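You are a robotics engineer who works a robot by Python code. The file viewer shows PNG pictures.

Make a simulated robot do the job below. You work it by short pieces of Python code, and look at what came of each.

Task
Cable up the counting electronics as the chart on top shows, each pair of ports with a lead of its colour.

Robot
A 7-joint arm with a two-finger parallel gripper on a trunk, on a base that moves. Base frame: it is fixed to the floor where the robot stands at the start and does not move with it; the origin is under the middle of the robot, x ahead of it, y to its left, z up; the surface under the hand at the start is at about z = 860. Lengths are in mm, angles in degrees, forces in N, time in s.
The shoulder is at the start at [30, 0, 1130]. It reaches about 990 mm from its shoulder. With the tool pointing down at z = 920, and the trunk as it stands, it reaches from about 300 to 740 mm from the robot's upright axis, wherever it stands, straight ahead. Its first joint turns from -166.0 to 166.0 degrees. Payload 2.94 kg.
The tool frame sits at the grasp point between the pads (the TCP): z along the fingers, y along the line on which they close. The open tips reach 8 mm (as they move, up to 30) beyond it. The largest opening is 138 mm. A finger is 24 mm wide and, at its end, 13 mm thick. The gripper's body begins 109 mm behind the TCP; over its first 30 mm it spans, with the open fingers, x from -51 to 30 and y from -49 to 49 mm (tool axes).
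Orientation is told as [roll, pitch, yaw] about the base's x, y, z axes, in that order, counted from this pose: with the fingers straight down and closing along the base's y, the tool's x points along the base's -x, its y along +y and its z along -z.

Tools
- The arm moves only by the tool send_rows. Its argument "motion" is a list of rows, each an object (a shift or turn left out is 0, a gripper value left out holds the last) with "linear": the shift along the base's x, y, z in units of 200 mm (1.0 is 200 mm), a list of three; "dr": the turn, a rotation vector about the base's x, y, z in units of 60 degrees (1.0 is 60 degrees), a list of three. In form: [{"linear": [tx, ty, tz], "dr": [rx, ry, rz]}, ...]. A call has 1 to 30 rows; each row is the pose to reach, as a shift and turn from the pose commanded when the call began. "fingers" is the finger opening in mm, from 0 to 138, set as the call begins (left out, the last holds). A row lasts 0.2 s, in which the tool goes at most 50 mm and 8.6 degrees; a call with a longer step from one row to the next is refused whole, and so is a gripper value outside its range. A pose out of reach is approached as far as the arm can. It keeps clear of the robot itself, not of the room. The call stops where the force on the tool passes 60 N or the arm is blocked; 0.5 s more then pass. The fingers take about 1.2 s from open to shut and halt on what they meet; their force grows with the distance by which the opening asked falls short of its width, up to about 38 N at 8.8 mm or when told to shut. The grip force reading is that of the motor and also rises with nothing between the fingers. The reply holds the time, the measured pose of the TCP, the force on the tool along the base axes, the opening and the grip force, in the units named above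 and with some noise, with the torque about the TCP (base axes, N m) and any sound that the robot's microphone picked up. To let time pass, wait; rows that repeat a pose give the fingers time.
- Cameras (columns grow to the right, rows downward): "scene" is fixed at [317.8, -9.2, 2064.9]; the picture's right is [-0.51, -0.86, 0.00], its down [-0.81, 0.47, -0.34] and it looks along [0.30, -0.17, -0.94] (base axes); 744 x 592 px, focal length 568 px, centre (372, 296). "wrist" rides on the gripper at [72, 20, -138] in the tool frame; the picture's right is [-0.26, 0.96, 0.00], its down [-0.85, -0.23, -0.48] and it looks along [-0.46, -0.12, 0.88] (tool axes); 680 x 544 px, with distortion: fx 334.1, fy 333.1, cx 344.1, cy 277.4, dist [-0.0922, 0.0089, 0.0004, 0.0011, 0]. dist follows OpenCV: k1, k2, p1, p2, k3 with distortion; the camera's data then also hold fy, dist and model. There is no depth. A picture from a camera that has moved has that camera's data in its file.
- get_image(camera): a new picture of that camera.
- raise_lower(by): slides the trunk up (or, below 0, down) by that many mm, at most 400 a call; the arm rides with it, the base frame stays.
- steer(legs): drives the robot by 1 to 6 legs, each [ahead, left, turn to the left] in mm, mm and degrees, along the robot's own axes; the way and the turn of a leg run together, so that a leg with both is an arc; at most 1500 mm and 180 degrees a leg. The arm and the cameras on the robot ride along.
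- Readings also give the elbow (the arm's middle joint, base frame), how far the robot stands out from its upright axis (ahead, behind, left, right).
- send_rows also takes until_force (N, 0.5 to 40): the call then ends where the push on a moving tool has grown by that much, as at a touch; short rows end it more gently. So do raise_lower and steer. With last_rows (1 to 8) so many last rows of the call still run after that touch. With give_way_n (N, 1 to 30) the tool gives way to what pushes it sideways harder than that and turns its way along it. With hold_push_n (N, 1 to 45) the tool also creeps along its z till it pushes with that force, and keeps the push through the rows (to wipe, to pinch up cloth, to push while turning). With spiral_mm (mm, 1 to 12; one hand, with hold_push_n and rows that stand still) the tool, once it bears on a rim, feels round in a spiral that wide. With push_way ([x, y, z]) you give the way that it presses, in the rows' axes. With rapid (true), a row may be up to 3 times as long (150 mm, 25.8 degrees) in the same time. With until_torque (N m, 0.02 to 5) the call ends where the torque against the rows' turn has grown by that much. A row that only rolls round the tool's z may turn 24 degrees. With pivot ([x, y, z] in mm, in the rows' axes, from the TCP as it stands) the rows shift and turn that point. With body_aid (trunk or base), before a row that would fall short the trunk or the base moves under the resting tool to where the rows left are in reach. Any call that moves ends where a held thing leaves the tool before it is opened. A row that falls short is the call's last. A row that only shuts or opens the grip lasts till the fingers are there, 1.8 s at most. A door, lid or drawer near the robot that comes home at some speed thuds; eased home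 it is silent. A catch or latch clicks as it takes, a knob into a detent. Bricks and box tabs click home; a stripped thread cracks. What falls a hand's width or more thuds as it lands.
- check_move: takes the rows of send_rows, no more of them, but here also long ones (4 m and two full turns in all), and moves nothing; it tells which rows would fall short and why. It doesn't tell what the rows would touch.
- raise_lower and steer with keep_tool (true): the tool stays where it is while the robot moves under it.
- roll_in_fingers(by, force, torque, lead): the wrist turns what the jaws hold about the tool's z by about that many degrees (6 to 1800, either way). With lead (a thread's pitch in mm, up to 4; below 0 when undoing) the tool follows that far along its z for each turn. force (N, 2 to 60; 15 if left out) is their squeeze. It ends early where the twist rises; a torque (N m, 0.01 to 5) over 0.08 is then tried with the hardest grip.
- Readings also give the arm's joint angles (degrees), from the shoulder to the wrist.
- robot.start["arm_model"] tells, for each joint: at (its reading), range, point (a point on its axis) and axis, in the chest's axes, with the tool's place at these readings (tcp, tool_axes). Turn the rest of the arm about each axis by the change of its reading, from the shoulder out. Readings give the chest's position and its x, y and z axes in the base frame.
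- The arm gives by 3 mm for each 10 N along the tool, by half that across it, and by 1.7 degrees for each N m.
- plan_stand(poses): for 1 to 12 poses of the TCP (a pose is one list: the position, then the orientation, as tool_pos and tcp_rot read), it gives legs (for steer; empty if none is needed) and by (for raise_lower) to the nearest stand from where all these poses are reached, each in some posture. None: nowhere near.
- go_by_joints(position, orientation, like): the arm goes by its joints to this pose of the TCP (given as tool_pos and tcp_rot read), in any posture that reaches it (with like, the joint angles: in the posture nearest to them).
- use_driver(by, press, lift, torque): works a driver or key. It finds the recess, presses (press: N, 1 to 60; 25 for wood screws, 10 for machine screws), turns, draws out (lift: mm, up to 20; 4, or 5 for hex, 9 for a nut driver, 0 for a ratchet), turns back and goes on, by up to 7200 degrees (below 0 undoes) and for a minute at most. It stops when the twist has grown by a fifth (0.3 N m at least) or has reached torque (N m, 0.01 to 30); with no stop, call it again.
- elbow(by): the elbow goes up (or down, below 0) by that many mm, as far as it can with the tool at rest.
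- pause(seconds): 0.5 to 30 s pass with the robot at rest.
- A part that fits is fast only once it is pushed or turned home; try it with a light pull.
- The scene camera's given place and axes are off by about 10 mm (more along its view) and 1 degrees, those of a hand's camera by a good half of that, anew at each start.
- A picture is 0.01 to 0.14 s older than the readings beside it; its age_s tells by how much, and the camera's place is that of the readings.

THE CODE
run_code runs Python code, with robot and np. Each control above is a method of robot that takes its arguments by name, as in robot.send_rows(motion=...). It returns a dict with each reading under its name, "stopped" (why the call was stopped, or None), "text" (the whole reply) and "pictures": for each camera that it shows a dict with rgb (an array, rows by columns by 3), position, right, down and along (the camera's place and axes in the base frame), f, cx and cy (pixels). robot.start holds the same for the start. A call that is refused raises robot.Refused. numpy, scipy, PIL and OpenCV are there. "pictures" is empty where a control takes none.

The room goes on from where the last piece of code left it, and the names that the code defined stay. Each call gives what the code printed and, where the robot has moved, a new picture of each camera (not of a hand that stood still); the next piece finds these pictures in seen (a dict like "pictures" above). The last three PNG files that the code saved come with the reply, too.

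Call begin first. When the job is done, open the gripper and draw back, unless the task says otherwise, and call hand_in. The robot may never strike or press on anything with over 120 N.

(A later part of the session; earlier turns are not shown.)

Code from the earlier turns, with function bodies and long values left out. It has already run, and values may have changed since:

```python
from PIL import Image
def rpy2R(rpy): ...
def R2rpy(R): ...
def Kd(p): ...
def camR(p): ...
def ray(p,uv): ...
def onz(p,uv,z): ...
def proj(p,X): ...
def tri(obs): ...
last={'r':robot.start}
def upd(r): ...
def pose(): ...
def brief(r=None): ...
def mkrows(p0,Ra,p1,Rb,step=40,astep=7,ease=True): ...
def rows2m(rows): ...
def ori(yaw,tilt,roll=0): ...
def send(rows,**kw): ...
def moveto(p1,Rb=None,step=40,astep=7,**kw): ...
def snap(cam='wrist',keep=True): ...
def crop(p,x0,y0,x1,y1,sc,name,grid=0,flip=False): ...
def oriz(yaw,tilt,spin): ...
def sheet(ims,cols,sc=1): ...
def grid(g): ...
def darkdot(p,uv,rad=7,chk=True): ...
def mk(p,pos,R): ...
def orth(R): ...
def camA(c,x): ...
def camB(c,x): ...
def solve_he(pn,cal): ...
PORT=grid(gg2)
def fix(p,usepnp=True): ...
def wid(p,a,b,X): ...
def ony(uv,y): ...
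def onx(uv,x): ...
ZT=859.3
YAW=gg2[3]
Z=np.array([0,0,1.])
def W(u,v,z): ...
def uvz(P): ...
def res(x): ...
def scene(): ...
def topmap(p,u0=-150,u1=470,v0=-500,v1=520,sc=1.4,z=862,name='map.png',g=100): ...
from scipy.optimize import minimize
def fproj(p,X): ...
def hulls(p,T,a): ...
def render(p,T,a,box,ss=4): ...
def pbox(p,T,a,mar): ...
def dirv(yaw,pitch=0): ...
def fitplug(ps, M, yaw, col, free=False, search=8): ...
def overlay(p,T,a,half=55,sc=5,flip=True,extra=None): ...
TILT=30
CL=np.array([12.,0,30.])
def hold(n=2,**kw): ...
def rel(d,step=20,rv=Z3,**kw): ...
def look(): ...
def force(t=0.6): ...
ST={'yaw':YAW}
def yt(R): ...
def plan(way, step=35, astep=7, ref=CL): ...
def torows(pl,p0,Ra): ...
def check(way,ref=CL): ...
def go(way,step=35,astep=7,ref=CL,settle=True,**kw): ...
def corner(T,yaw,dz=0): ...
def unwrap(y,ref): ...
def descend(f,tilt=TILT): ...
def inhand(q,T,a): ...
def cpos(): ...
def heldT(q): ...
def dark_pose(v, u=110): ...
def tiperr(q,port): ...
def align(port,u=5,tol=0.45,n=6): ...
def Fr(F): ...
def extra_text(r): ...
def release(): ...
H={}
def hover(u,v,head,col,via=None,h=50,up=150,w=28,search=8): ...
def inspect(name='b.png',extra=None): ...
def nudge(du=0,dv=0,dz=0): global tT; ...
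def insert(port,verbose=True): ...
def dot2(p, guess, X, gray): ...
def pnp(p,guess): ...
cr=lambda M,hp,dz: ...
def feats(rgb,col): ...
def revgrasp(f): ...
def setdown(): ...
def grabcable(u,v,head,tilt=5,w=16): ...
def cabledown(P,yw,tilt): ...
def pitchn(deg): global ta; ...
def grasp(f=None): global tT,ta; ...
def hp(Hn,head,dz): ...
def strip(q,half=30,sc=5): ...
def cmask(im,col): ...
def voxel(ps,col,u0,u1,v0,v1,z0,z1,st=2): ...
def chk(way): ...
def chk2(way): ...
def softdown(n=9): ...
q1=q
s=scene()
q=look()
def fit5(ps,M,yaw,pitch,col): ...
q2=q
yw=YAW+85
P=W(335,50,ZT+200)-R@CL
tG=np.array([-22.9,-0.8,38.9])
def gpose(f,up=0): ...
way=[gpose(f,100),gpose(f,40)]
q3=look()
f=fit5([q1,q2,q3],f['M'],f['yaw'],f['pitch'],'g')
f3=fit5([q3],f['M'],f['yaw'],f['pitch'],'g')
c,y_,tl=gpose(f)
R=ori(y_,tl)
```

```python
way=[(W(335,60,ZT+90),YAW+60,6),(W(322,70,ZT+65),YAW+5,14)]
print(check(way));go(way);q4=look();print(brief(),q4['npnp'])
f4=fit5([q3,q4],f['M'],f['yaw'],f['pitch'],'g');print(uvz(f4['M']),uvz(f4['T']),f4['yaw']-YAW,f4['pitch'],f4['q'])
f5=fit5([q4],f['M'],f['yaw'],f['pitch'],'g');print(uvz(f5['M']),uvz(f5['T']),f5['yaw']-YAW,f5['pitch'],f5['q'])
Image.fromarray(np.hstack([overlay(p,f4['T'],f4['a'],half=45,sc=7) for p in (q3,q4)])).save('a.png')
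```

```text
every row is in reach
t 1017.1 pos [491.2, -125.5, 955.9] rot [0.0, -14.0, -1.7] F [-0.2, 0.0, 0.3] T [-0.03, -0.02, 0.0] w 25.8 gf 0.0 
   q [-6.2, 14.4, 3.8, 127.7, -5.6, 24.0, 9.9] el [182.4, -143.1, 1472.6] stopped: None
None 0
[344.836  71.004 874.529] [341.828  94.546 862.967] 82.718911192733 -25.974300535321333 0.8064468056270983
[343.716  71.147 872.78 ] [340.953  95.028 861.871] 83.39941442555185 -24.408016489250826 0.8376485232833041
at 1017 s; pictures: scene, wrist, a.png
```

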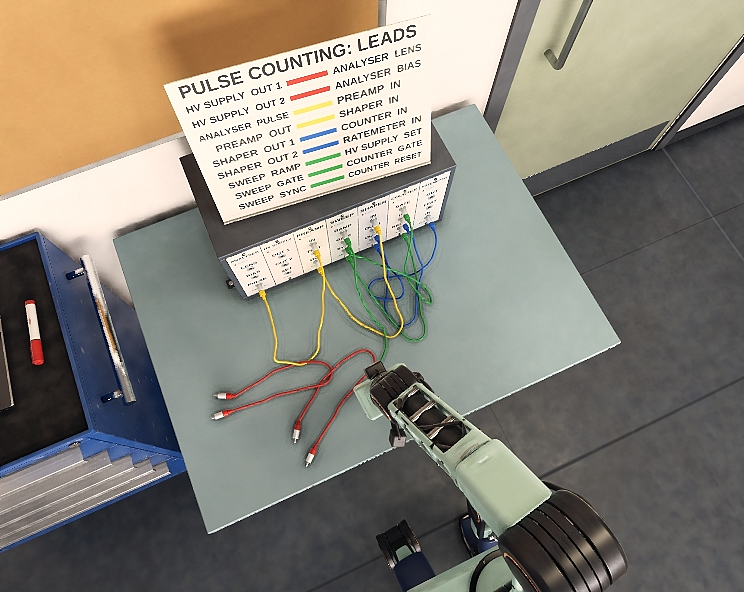

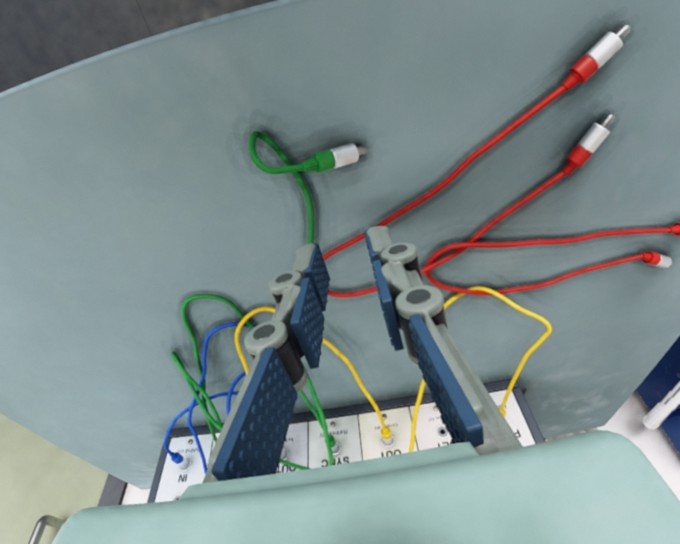

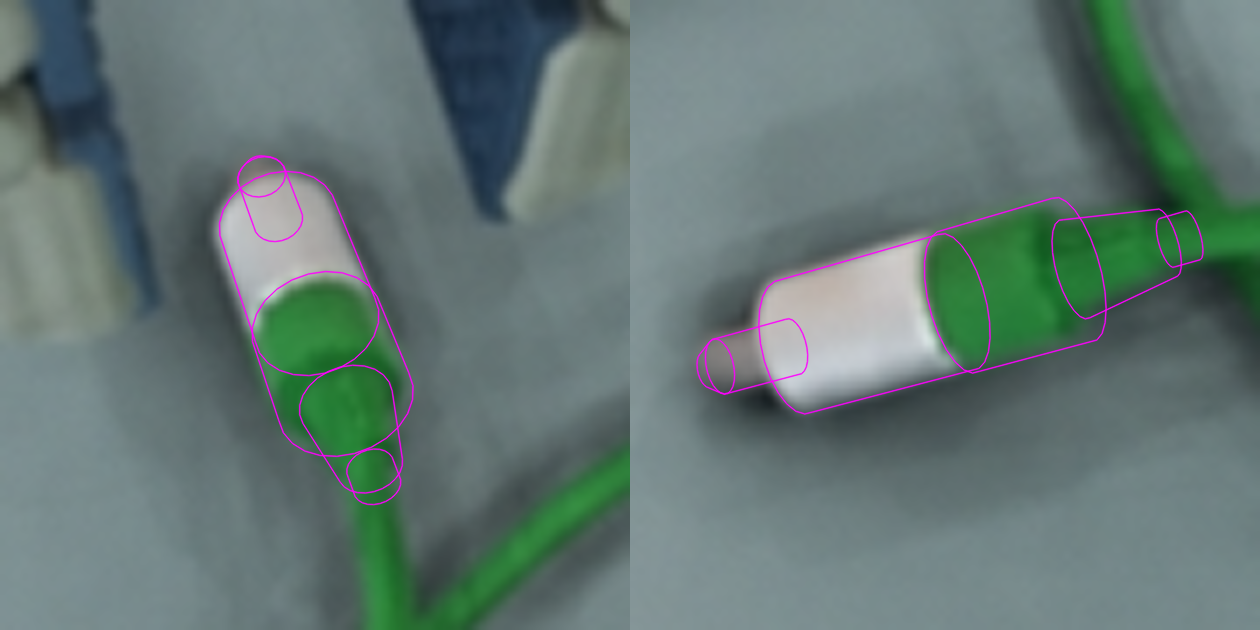

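```python
a_=dirv(YAW+83,-25.5);T_=W(341.8,95.2,861.9);f=dict(T=T_,a=a_,M=T_-a_*26.4,yaw=YAW+83,pitch=-25.5)
go([(W(335,60,ZT+90),YAW+60,6),gpose(f,40)]);q5=look()
ff=fit5([q5],f['M'],f['yaw'],f['pitch'],'g');print(uvz(ff['M']),uvz(ff['T']),ff['yaw']-YAW,ff['pitch'],ff['q'])
# slide the fitted M along its sight line to the height that the pitch gives
d=ff['M']-q5['position'];M_=q5['position']+d*(f['M'][2]-q5['position'][2])/d[2];print('M',uvz(M_),uvz(f['M']))
a_=dirv(ff['yaw']*.5+f['yaw']*.5,-25.5);f=dict(T=M_+a_*26.4,a=a_,M=M_,yaw=ff['yaw']*.5+f['yaw']*.5,pitch=-25.5)
im0=overlay(q5,f['T'],f['a'],half=50,sc=5)
go([gpose(f,15)],step=12);go([gpose(f,0)],step=3,until_force=3)
q=look();print('in hand before',inhand(q,f['T'],f['a']))
r=hold(3,fingers=0);print('width',r['gripper_width'],r['grasp_force'],r['wrist_force'])
q=look();tT,ta=inhand(q,f['T'],f['a']);print('in hand',tT,ta)
tT[1]=-0.8;ta=np.array([ta[0],0,ta[2]]);ta/=np.linalg.norm(ta)
Image.fromarray(np.hstack([im0,overlay(q,*heldT(q),half=50,sc=5)])).save('a.png')
r=rel([0,0,6],step=1.5);r=rel([0,0,20],step=6);print('lifted',r['gripper_width']);q=inspect()
```

```text
[343.304  71.427 872.021] [340.461  95.554 861.688] 83.27859985599423 -23.042705332876903 0.8352399374101241
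M [343.493  70.899 873.265] [344.704  71.549 873.265]
in hand before (array([-22.805,  -1.988,  39.456]), array([-0.865,  0.002,  0.502]))
width 11.9 37.9 [-0.4, -0.4, -0.6]
in hand [-22.805  -1.988  39.456] [-0.865  0.002  0.502]
lifted 11.9
at 1026 s; pictures: scene, wrist, a.png, b.png
```

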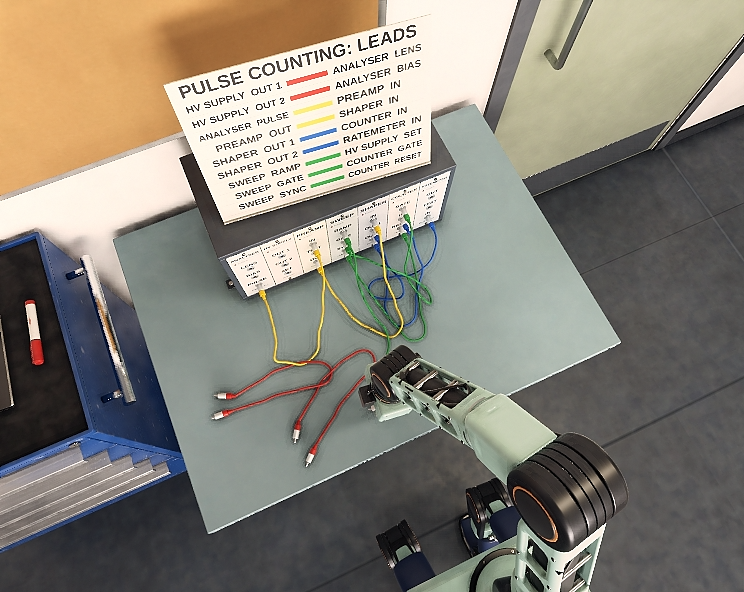

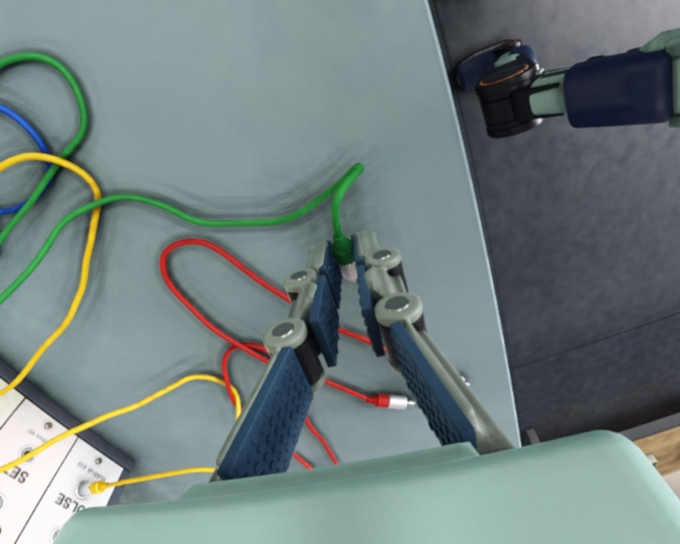

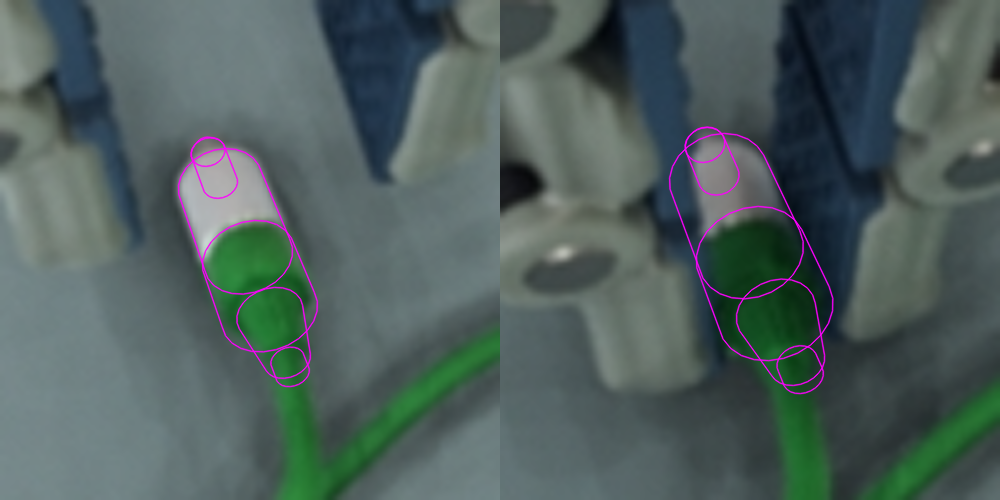

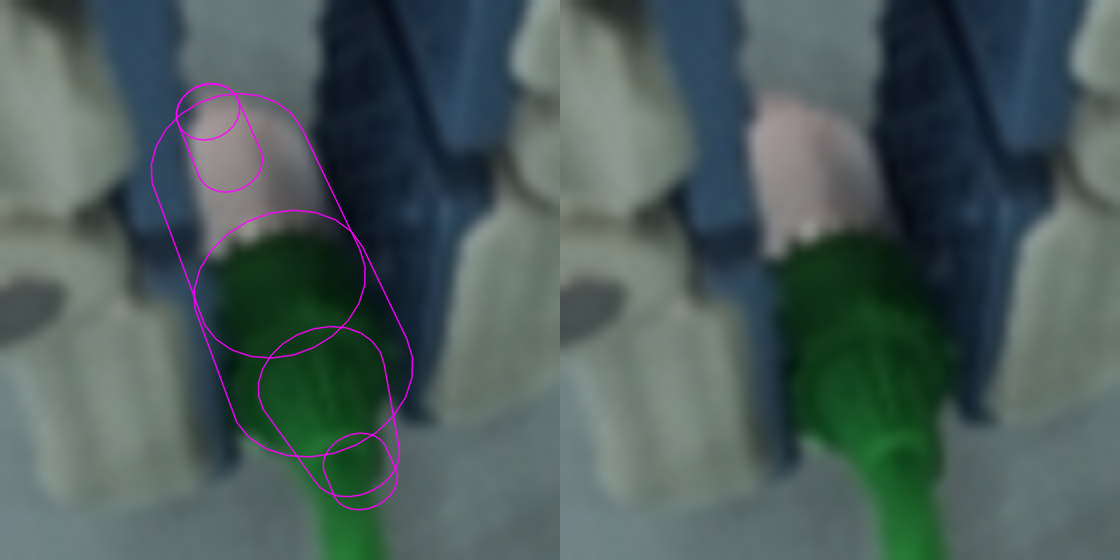

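```python
way=[(W(345,130,ZT+70),YAW+75,15),(W(310,190,ZT+80),YAW+45,22),(W(240,195,ZT+85),YAW+10,TILT)]
print(check(way));ms=[]
for w_ in way:
    r=go([w_],step=11,astep=4);print(r['gripper_width'],r['wrist_force'],r['joint angles'])
    ms.append(crop(scene(),200,220,460,480,2,None))
    assert r['gripper_width']>11.3
Image.fromarray(np.hstack(ms)).save('a.png')
go([(dark_pose(162,100),YAW,TILT)],ref=tT,step=11);q=inspect();print(brief())
```

```text
every row is in reach
11.9 [-0.4, -0.6, 0.0] [17.8, 18.4, 30.4, 124.0, 7.7, 33.6, -70.8]
11.9 [-0.1, -1.1, -0.1] [1.5, 16.5, 21.7, 124.9, 9.8, 20.4, -34.9]
11.9 [-0.8, 0.5, 0.0] [-41.9, 20.7, -19.9, 121.2, -3.0, 10.3, 18.0]
t 1035.7 pos [676.7, -53.3, 949.0] rot [-0.1, -29.8, -6.2] F [-0.6, -0.1, 0.1] T [-0.01, 0.02, -0.01] w 11.9 gf 38.0 
   q [-32.6, 35.1, -18.0, 102.7, 1.3, 15.3, 19.0] el [273.6, -50.3, 1408.9] stopped: None
None
at 1036 s; pictures: scene, wrist, a.png, b.png
```

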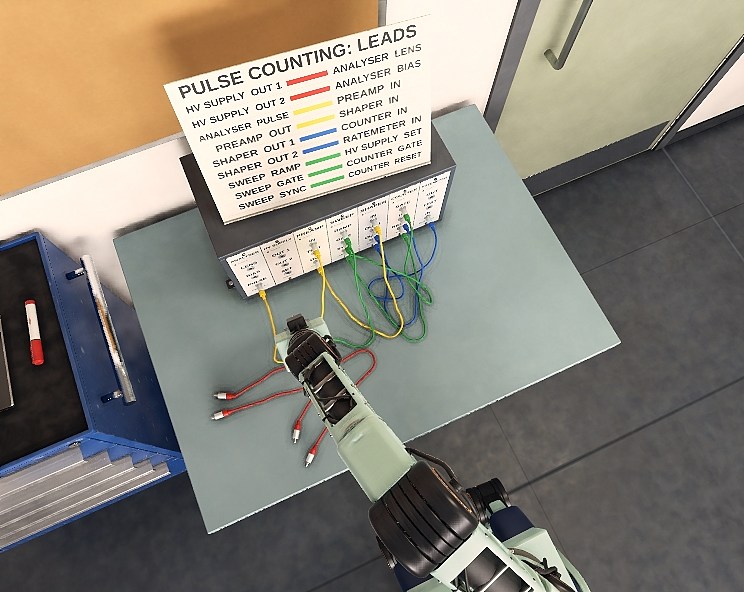

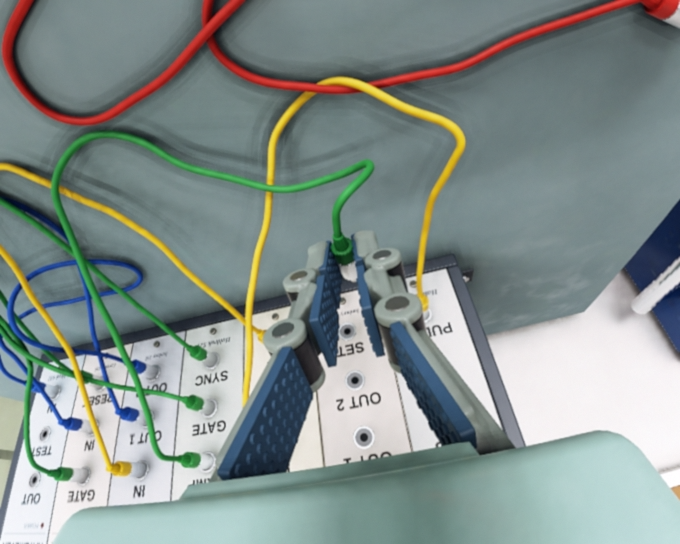

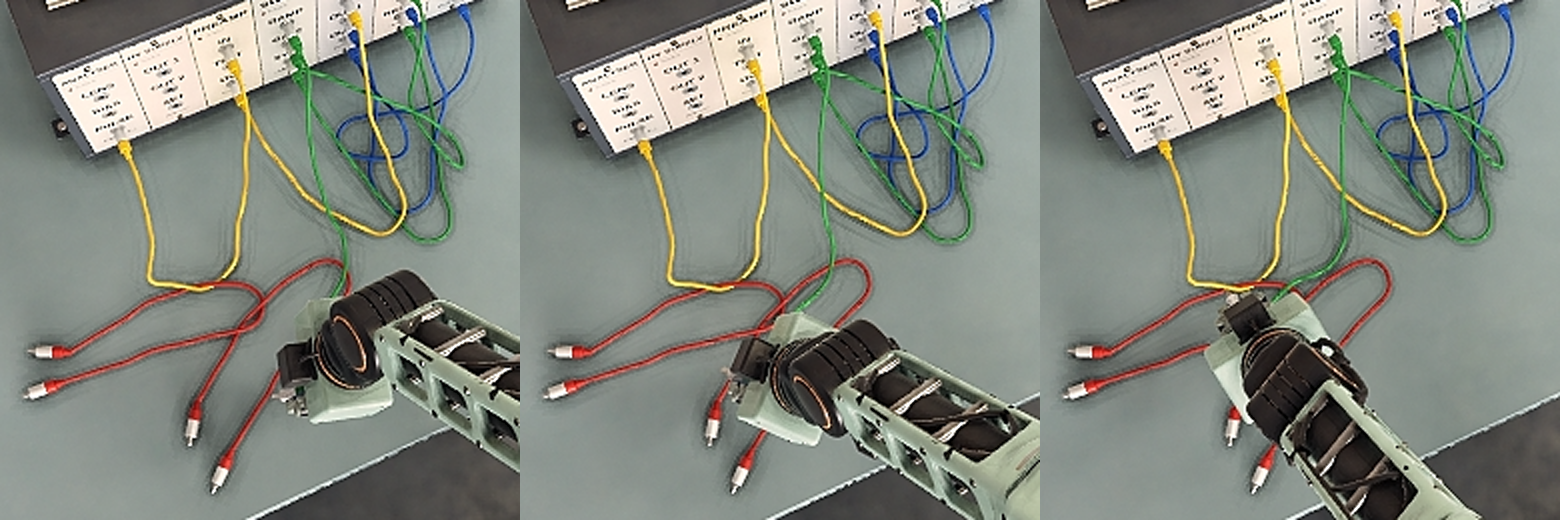

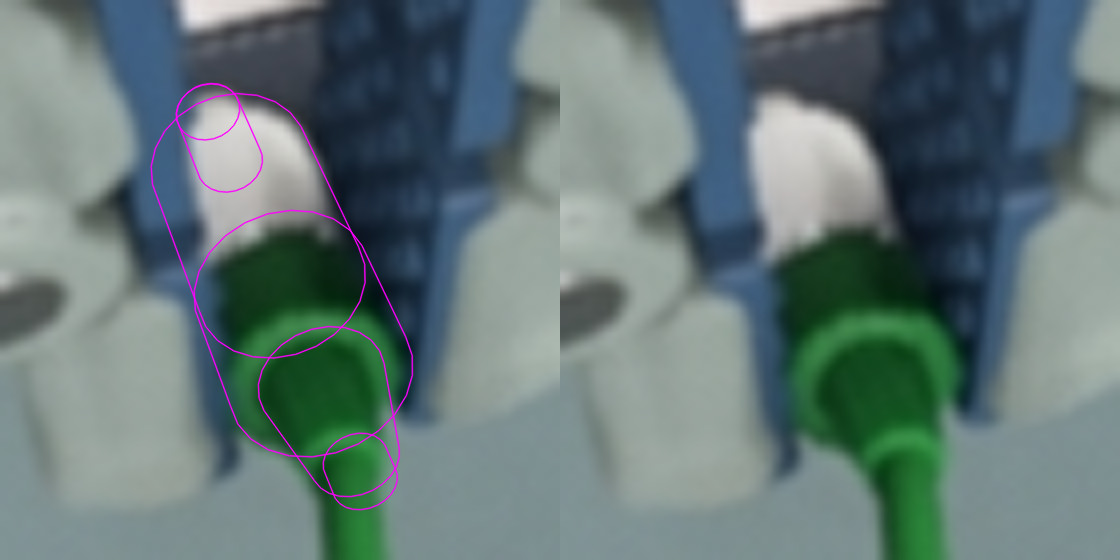

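```python
nudge(du=-0.5,dz=-0.85);q=inspect()
port=PORT[1][2]
go([(W(60,150,ZT+57),YAW,TILT)],ref=tT,step=12)
q=insert(port);print(brief())
```

```text
align [ 5.966 -0.608 -0.29 ] [-0.199 -0.412] 3
  align [ 5.491 -0.313 -0.504] [-0.058 -0.336] 4
  align [ 5.185 -0.003  0.347] [-0.259 -0.309] 4
   [2.5 0.4 0.4] [-0.5 -0.4] [ 0.5  0.6 -0.6] 11.9 []
   [-0.1 -0.1  0.4] [-0.5 -0.5] [ 1.1 -0.4 -0.8] 11.9 []
   [-1.7 -0.1  0.4] [-0.4 -0.5] [ 1.9 -0.7 -0.1] 11.9 []
   [-2.7 -0.1  0.4] [-0.4 -0.7] [ 4.8 -0.6  0.3] 11.9 []
   [-4.1 -0.1  0.3] [-0.5 -0.8] [ 6.3 -0.8  0.7] 11.9 []
   [-5.1 -0.1  0.3] [-0.4 -1. ] [ 9.7 -0.6  1.3] 11.9 []
   [-8.6 -0.2  0.2] [-0.4 -0.9] [ 8.  -1.  -0.2] 11.9 ['heard: snap']
   [-9.4 -0.2  0.2] [-0.5 -0.9] [ 9.  -1.7  0.5] 11.9 []
   [-9.4 -0.2  0.2] [-0.5 -0.4] [-2.4 -0.3 -1.1] 11.9 []
   [-9.3 -0.2  0.2] [-0.4 -0.3] [-4.5 -1.  -2.1] 11.9 []
pull test True depth -9.4 -9.3
t 1050.7 pos [756.3, -87.4, 977.7] rot [-0.3, -29.7, -6.8] F [-0.1, -0.3, -0.6] T [-0.01, -0.01, 0.03] w 25.9 gf 0.0 
   q [-22.6, 41.2, -13.1, 84.2, 2.0, 26.6, 13.8] el [315.0, -80.9, 1382.5] stopped: None
None
at 1051 s; pictures: scene, wrist, b.png, a.png
```

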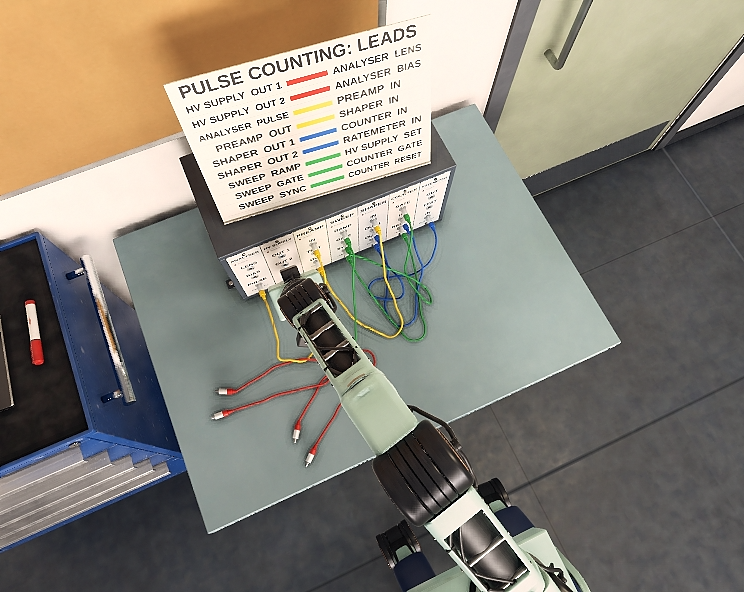

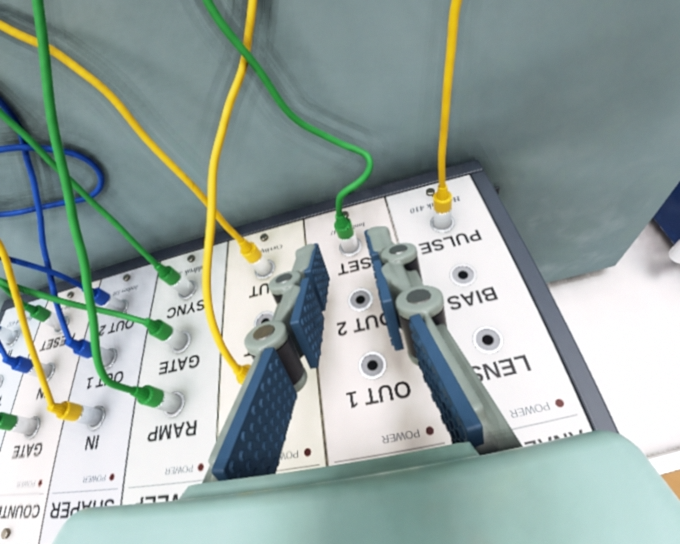

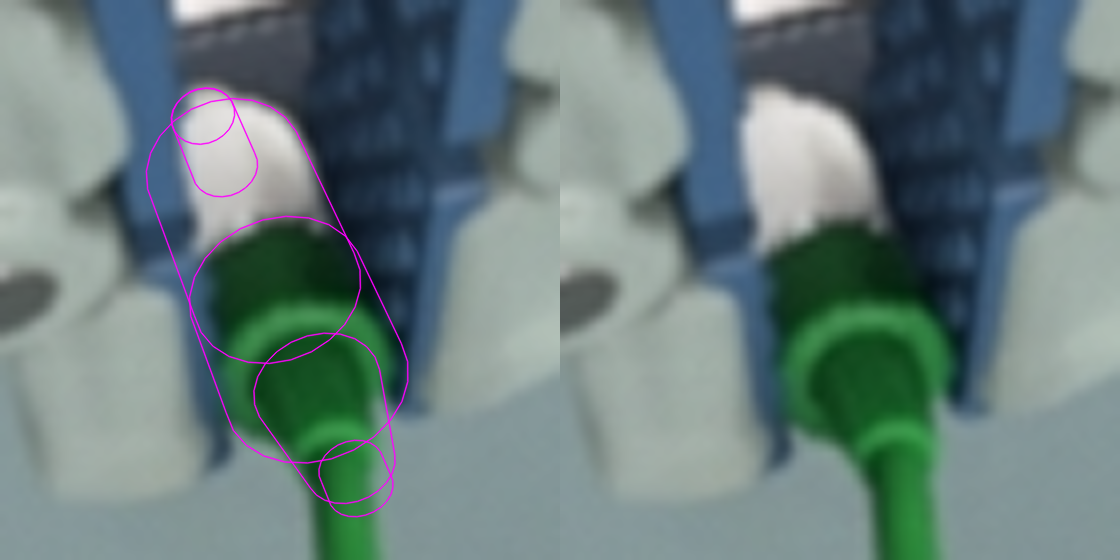

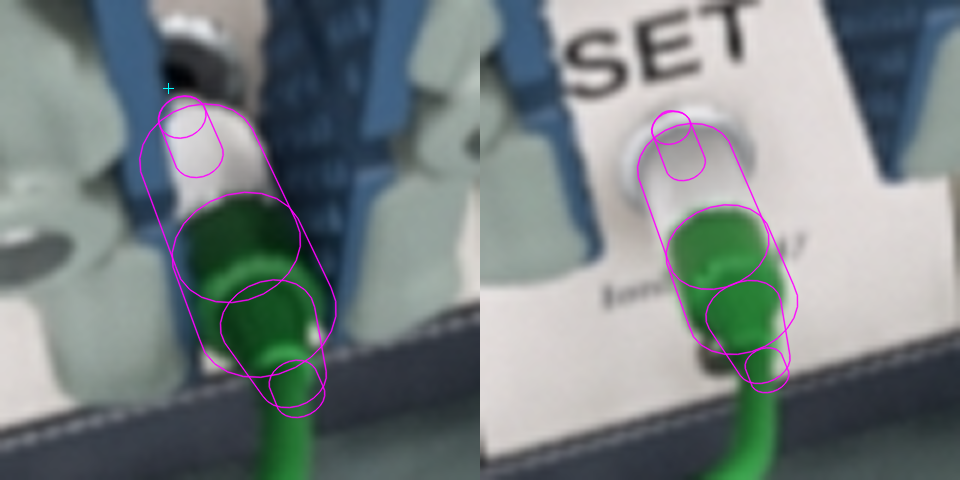

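```python
go([(W(140,140,ZT+250),YAW,TILT),(W(200,230,ZT+230),YAW,10)],step=25)
q=look();topmap(q,u0=100,u1=440,v0=-20,v1=470,name='c.png',sc=2.6,g=20,z=863)
go([(W(280,0,ZT+260),YAW,5)])
s=scene();topmap(s,u0=-50,u1=440,v0=-100,v1=480,name='a.png',sc=1.9,g=50)
```

```text
at 1056 s; pictures: scene, wrist, c.png, a.png
```

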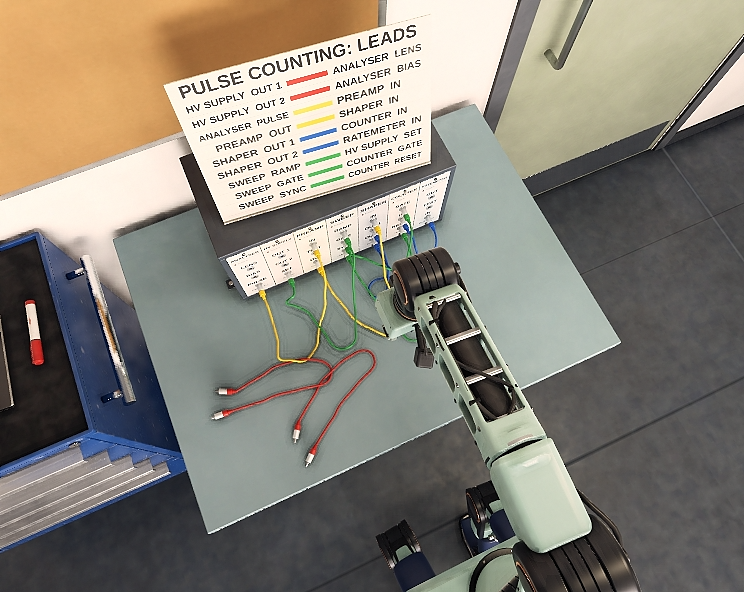

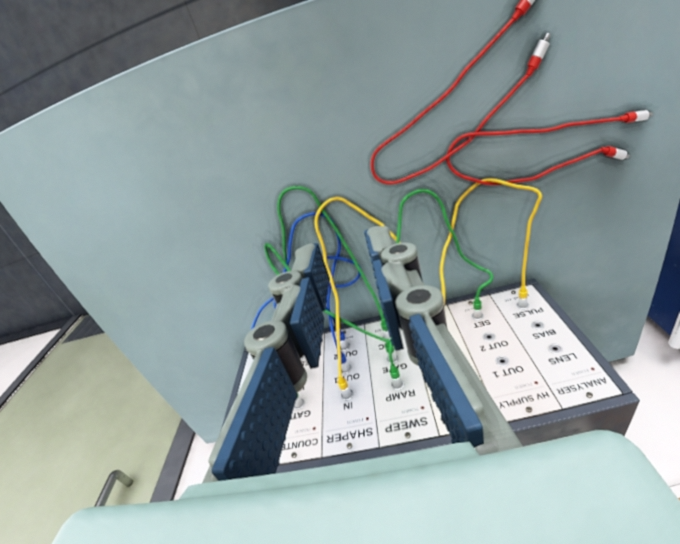

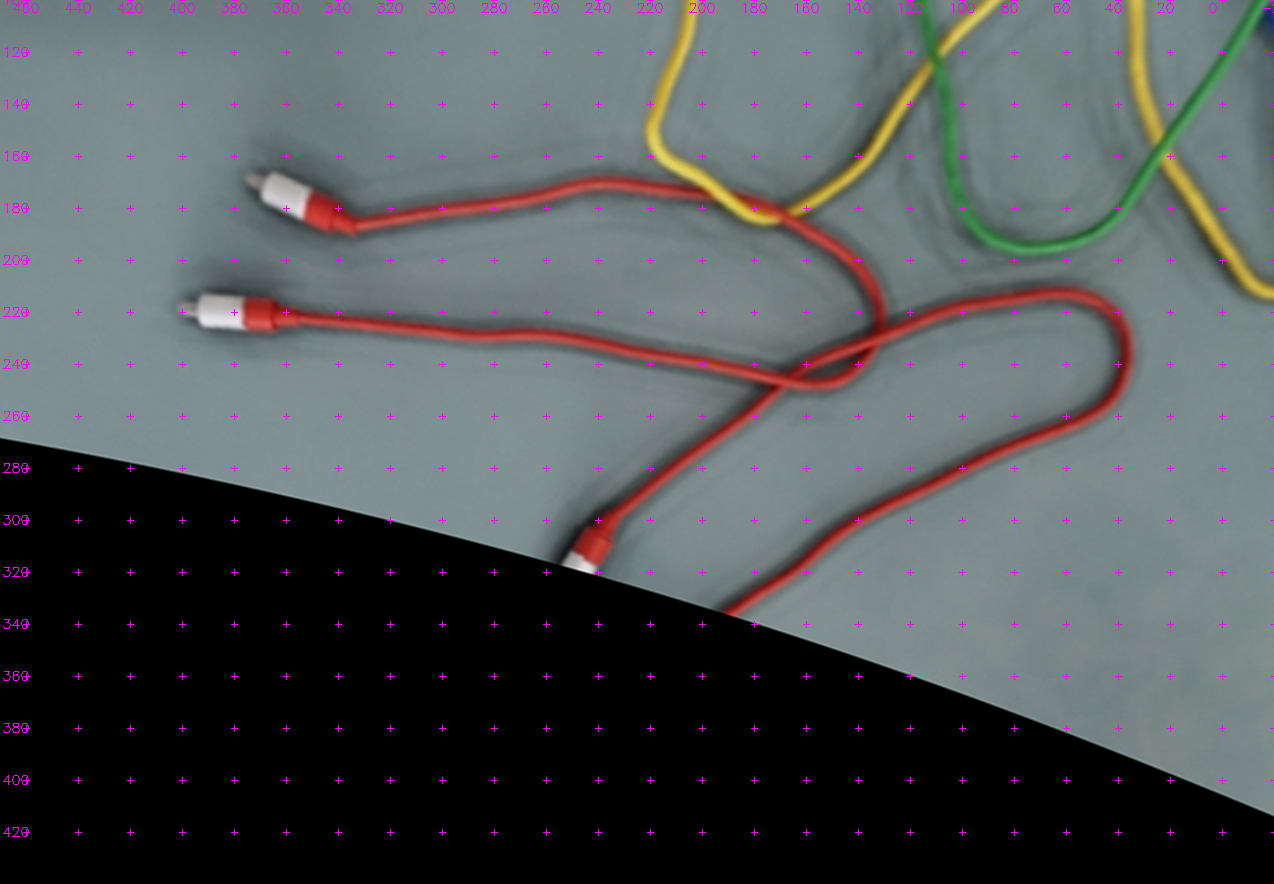

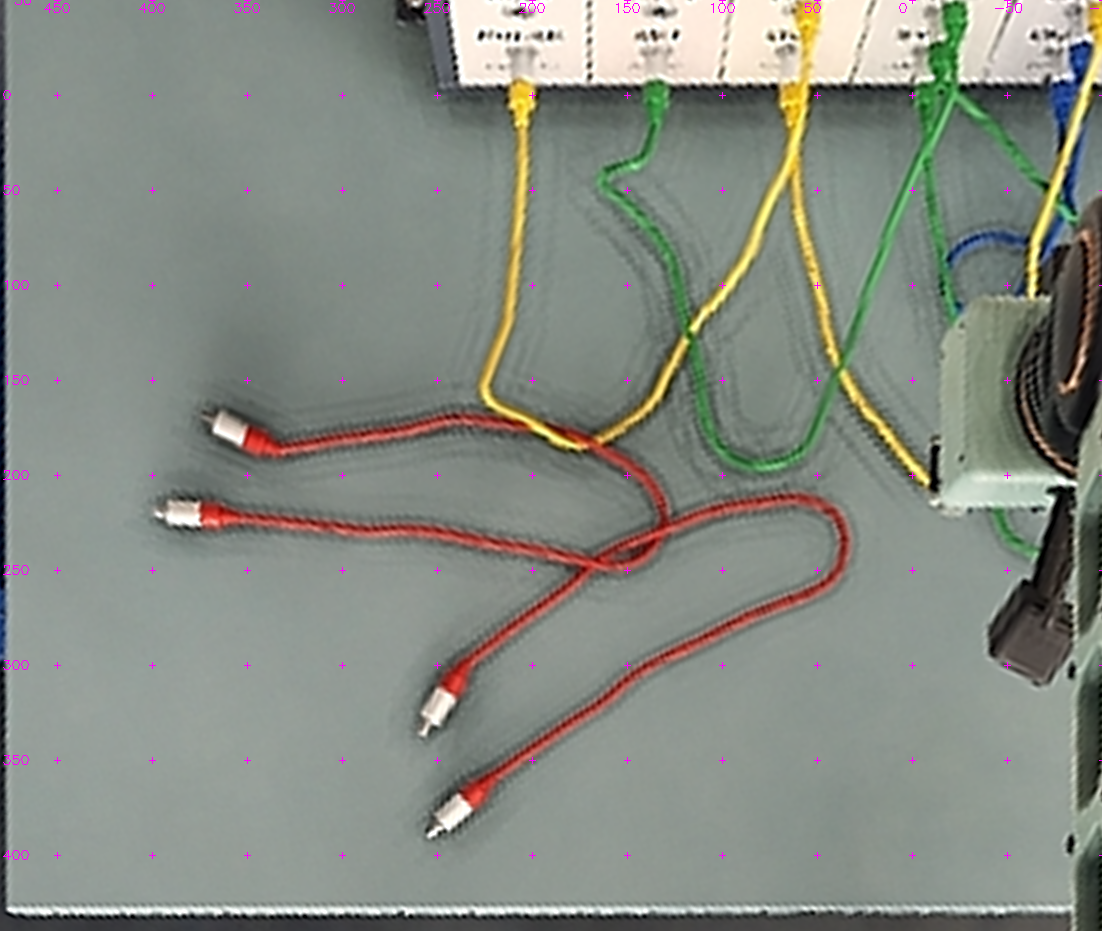

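```python
f=hover(178,351,66,'r',via=[(W(230,250,ZT+200),YAW+40,20)],up=120,w=26)
topmap(H['q'],u0=120,u1=280,v0=250,v1=440,name='c.png',sc=4,g=20,z=865)
```

```text
plug [180.538 350.757 865.5  ] 66.3 q 0.87 joints [-12.3, 42.1, 15.2, 90.5, 21.9, 28.3, -61.8]
at 1059 s; pictures: scene, wrist, a.png, c.png
```

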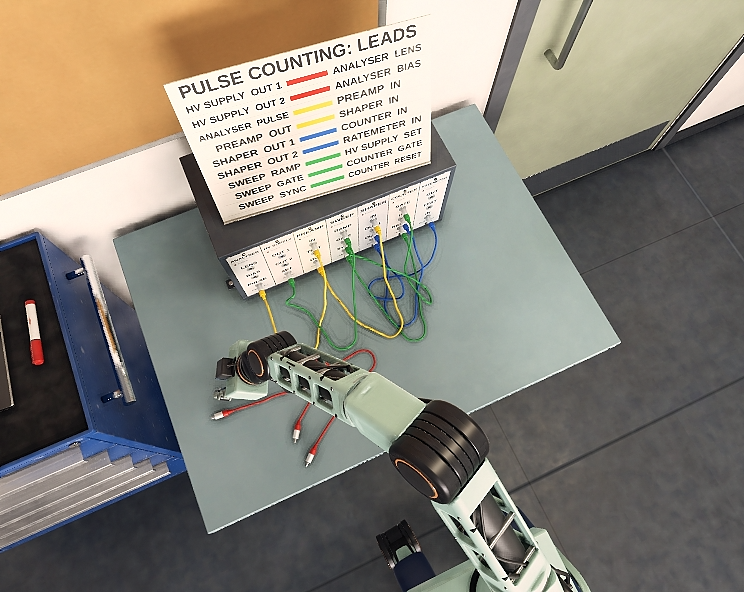

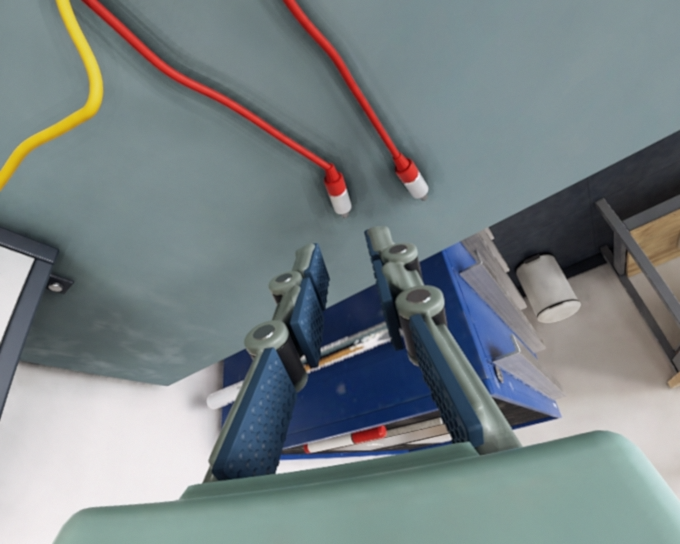

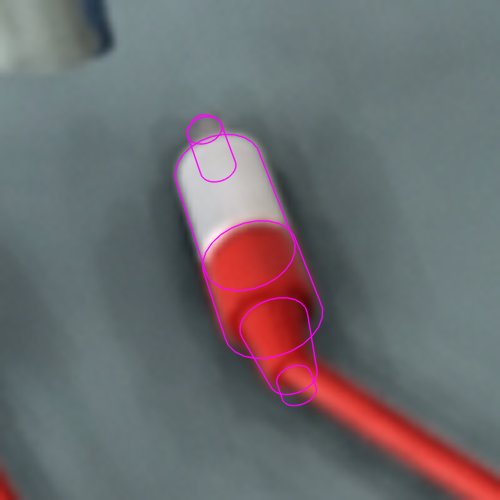

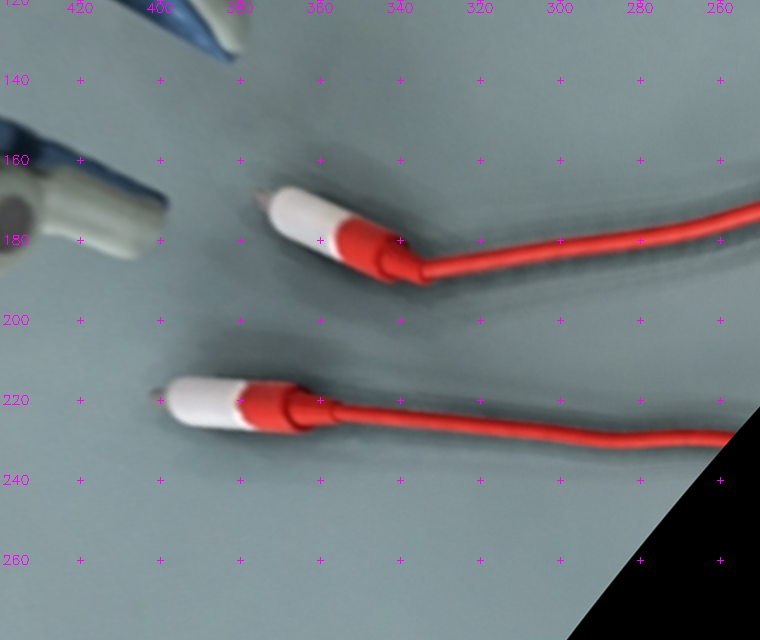

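```python
grasp();w0=last['r']['gripper_width'];ims=[strip(look())]
way=[(W(150,325,ZT+50),YAW+48,TILT),(W(130,280,ZT+70),YAW+22,TILT)]
print(check(way))
for w_ in way:
    r=go([w_],step=10,astep=4);print(r['gripper_width'],r['wrist_force'],r['joint angles']);ims.append(strip(look()))
    assert r['gripper_width']>w0-0.6
go([(dark_pose(222,105),YAW,TILT)],ref=tT,step=10,astep=4);q=inspect();print(brief())
Image.fromarray(np.hstack(ims)).save('c.png')
```

```text
touch corner err [-1.291  0.592  0.936] [-1.3, -0.5, 1.7]
width 12.1 38.3 [-0.1, 0.3, -0.4]
in hand [-21.37   -0.95   41.443] [-0.863 -0.003  0.505]
corner z 858.5438019960166 0
lifted 12.1
every row is in reach
12.1 [-0.1, 0.7, -0.6] [-19.6, 41.1, 5.6, 91.3, 23.6, 22.0, -44.9]
12.1 [-0.2, 0.2, 0.1] [-37.6, 38.7, -17.4, 93.4, 23.2, 20.4, -14.7]
t 1073.7 pos [679.5, 5.5, 956.8] rot [0.2, -29.9, -6.7] F [0.3, 0.3, -0.2] T [0.05, 0.02, -0.02] w 12.1 gf 37.5 
   q [-51.1, 40.2, -35.1, 98.6, 23.8, 20.7, 8.1] el [252.5, 19.9, 1390.9] stopped: None
None
at 1074 s; pictures: scene, wrist, a.png, b.png, c.png
```

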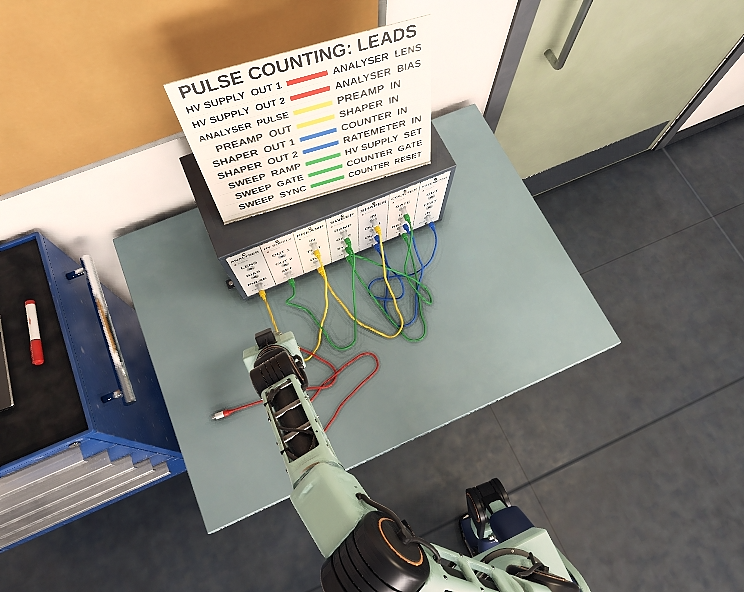

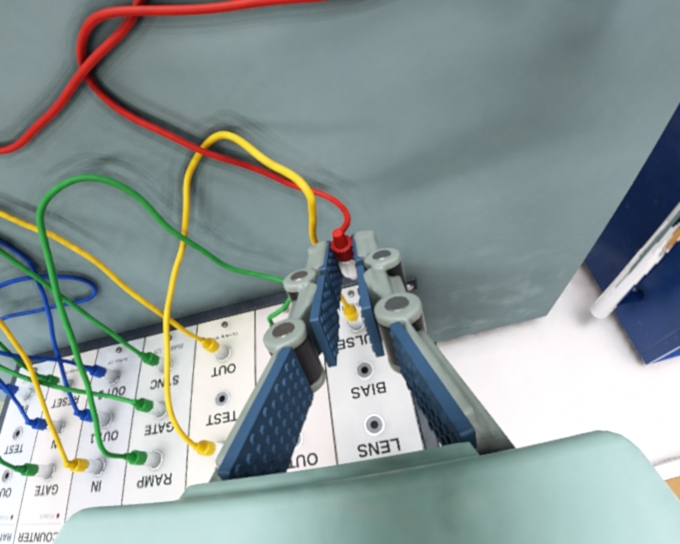

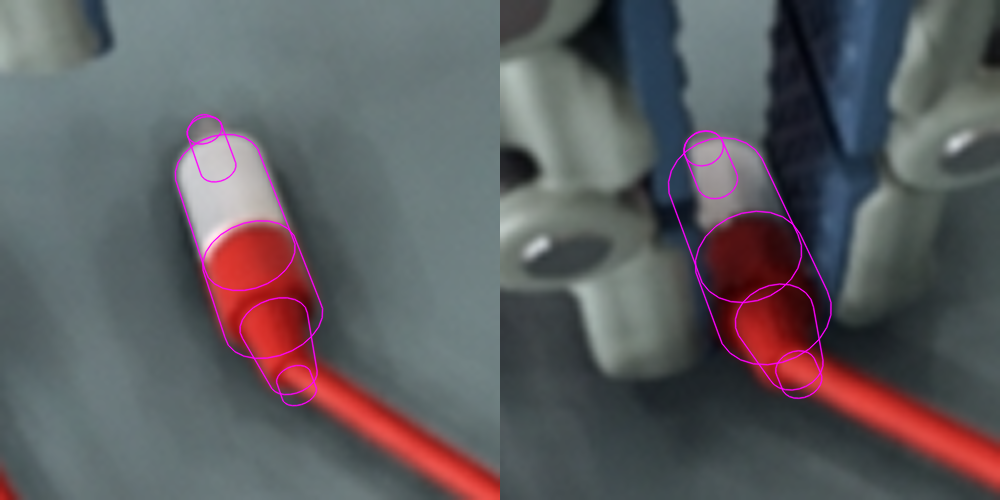

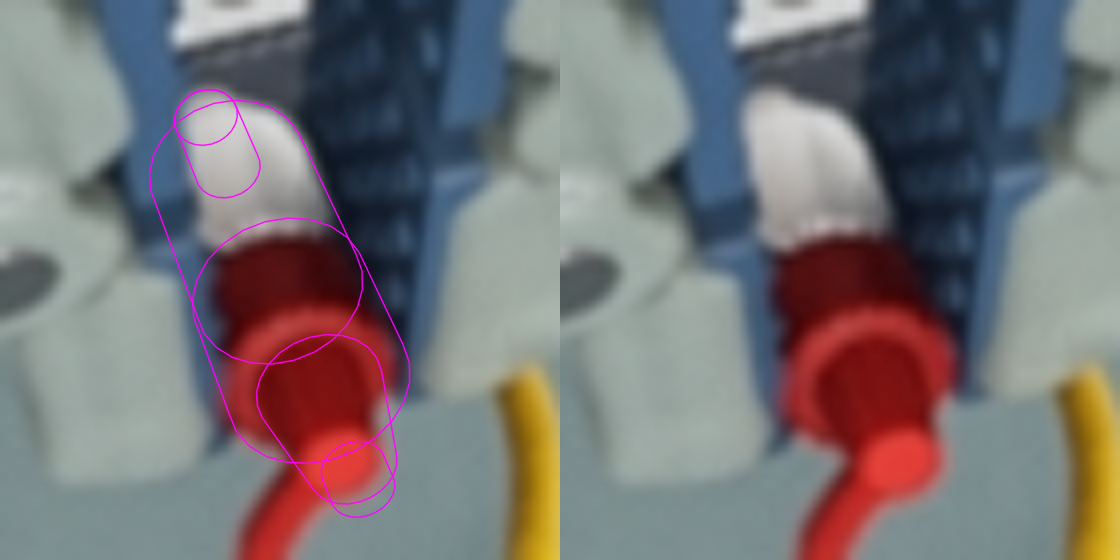

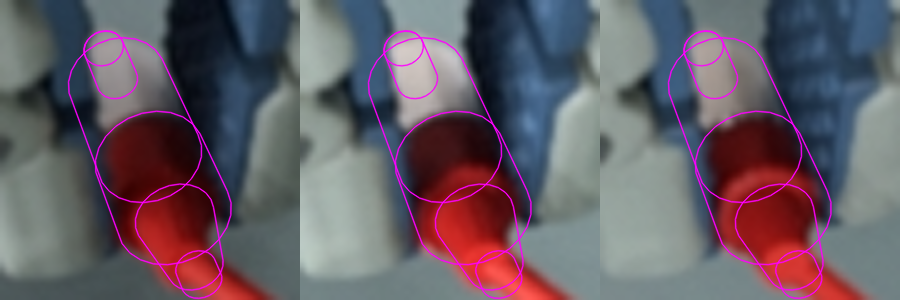

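```python
r=go([(W(85,205,ZT+95),YAW,TILT),(W(55,150,ZT+102),YAW,TILT)],ref=tT,step=10);print(r['gripper_width'],r['wrist_force'])
q=inspect()
assert r['gripper_width']>11.5
q=insert(PORT[1][1]);print(brief())
go([(W(140,140,ZT+250),YAW,TILT),(W(260,120,ZT+240),YAW,10)],step=25)
s=scene();topmap(s,u0=-50,u1=440,v0=-100,v1=480,name='c.png',sc=1.9,g=50)
```

```text
12.1 [0.5, -0.6, 0.0]
  align [ 7.599 -0.47   0.197] [-0.144  0.03 ] 3
  align [4.169 0.159 0.869] [-0.064  0.048] 3
  align [ 4.215  0.17  -0.177] [-0.164  0.079] 3
   [ 1.8  0.1 -0.2] [-0.2  0. ] [-0.2  0.  -0.9] 12.1 []
   [-0.3 -0.2 -0.2] [-0.2 -0. ] [-0.4 -0.2 -0.3] 12.1 []
   [-2.2 -0.2 -0.2] [-0.1 -0.2] [ 3.7 -1.5  0.7] 12.1 []
   [-3.4 -0.2 -0.2] [-0.  -0.3] [ 5.  -0.8  0.2] 12.1 []
   [-4.6 -0.2 -0.2] [-0.3 -0.5] [ 7.4 -2.3  1.4] 12.1 []
   [-5.6 -0.2 -0.2] [-0.3 -0.7] [10.9 -2.2  1.1] 12.1 []
   [-9.5 -0.3 -0.2] [-0.2 -0.6] [ 7.9 -2.8  0.8] 12.1 ['heard: snap']
   [-9.5 -0.3 -0.2] [-0.1 -0.7] [11.4 -0.9  1.3] 12.1 []
   [-9.5 -0.3 -0.1] [-0.1  0.1] [-1.3 -1.7 -0.9] 12.1 []
   [-9.4 -0.3 -0.1] [-0.1  0.3] [-3.5  0.5  0.1] 12.1 []
pull test True depth -9.5 -9.4
t 1091.0 pos [754.8, -88.1, 1023.8] rot [0.1, -30.1, -6.7] F [0.4, -0.4, -0.3] T [0.01, 0.03, -0.03] w 25.7 gf 0.1 
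   q [-34.7, 40.7, -32.4, 83.0, 24.8, 32.9, -2.8] el [293.6, -40.4, 1387.6] stopped: None
None
at 1094 s; pictures: scene, wrist, b.png, a.png, c.png
```

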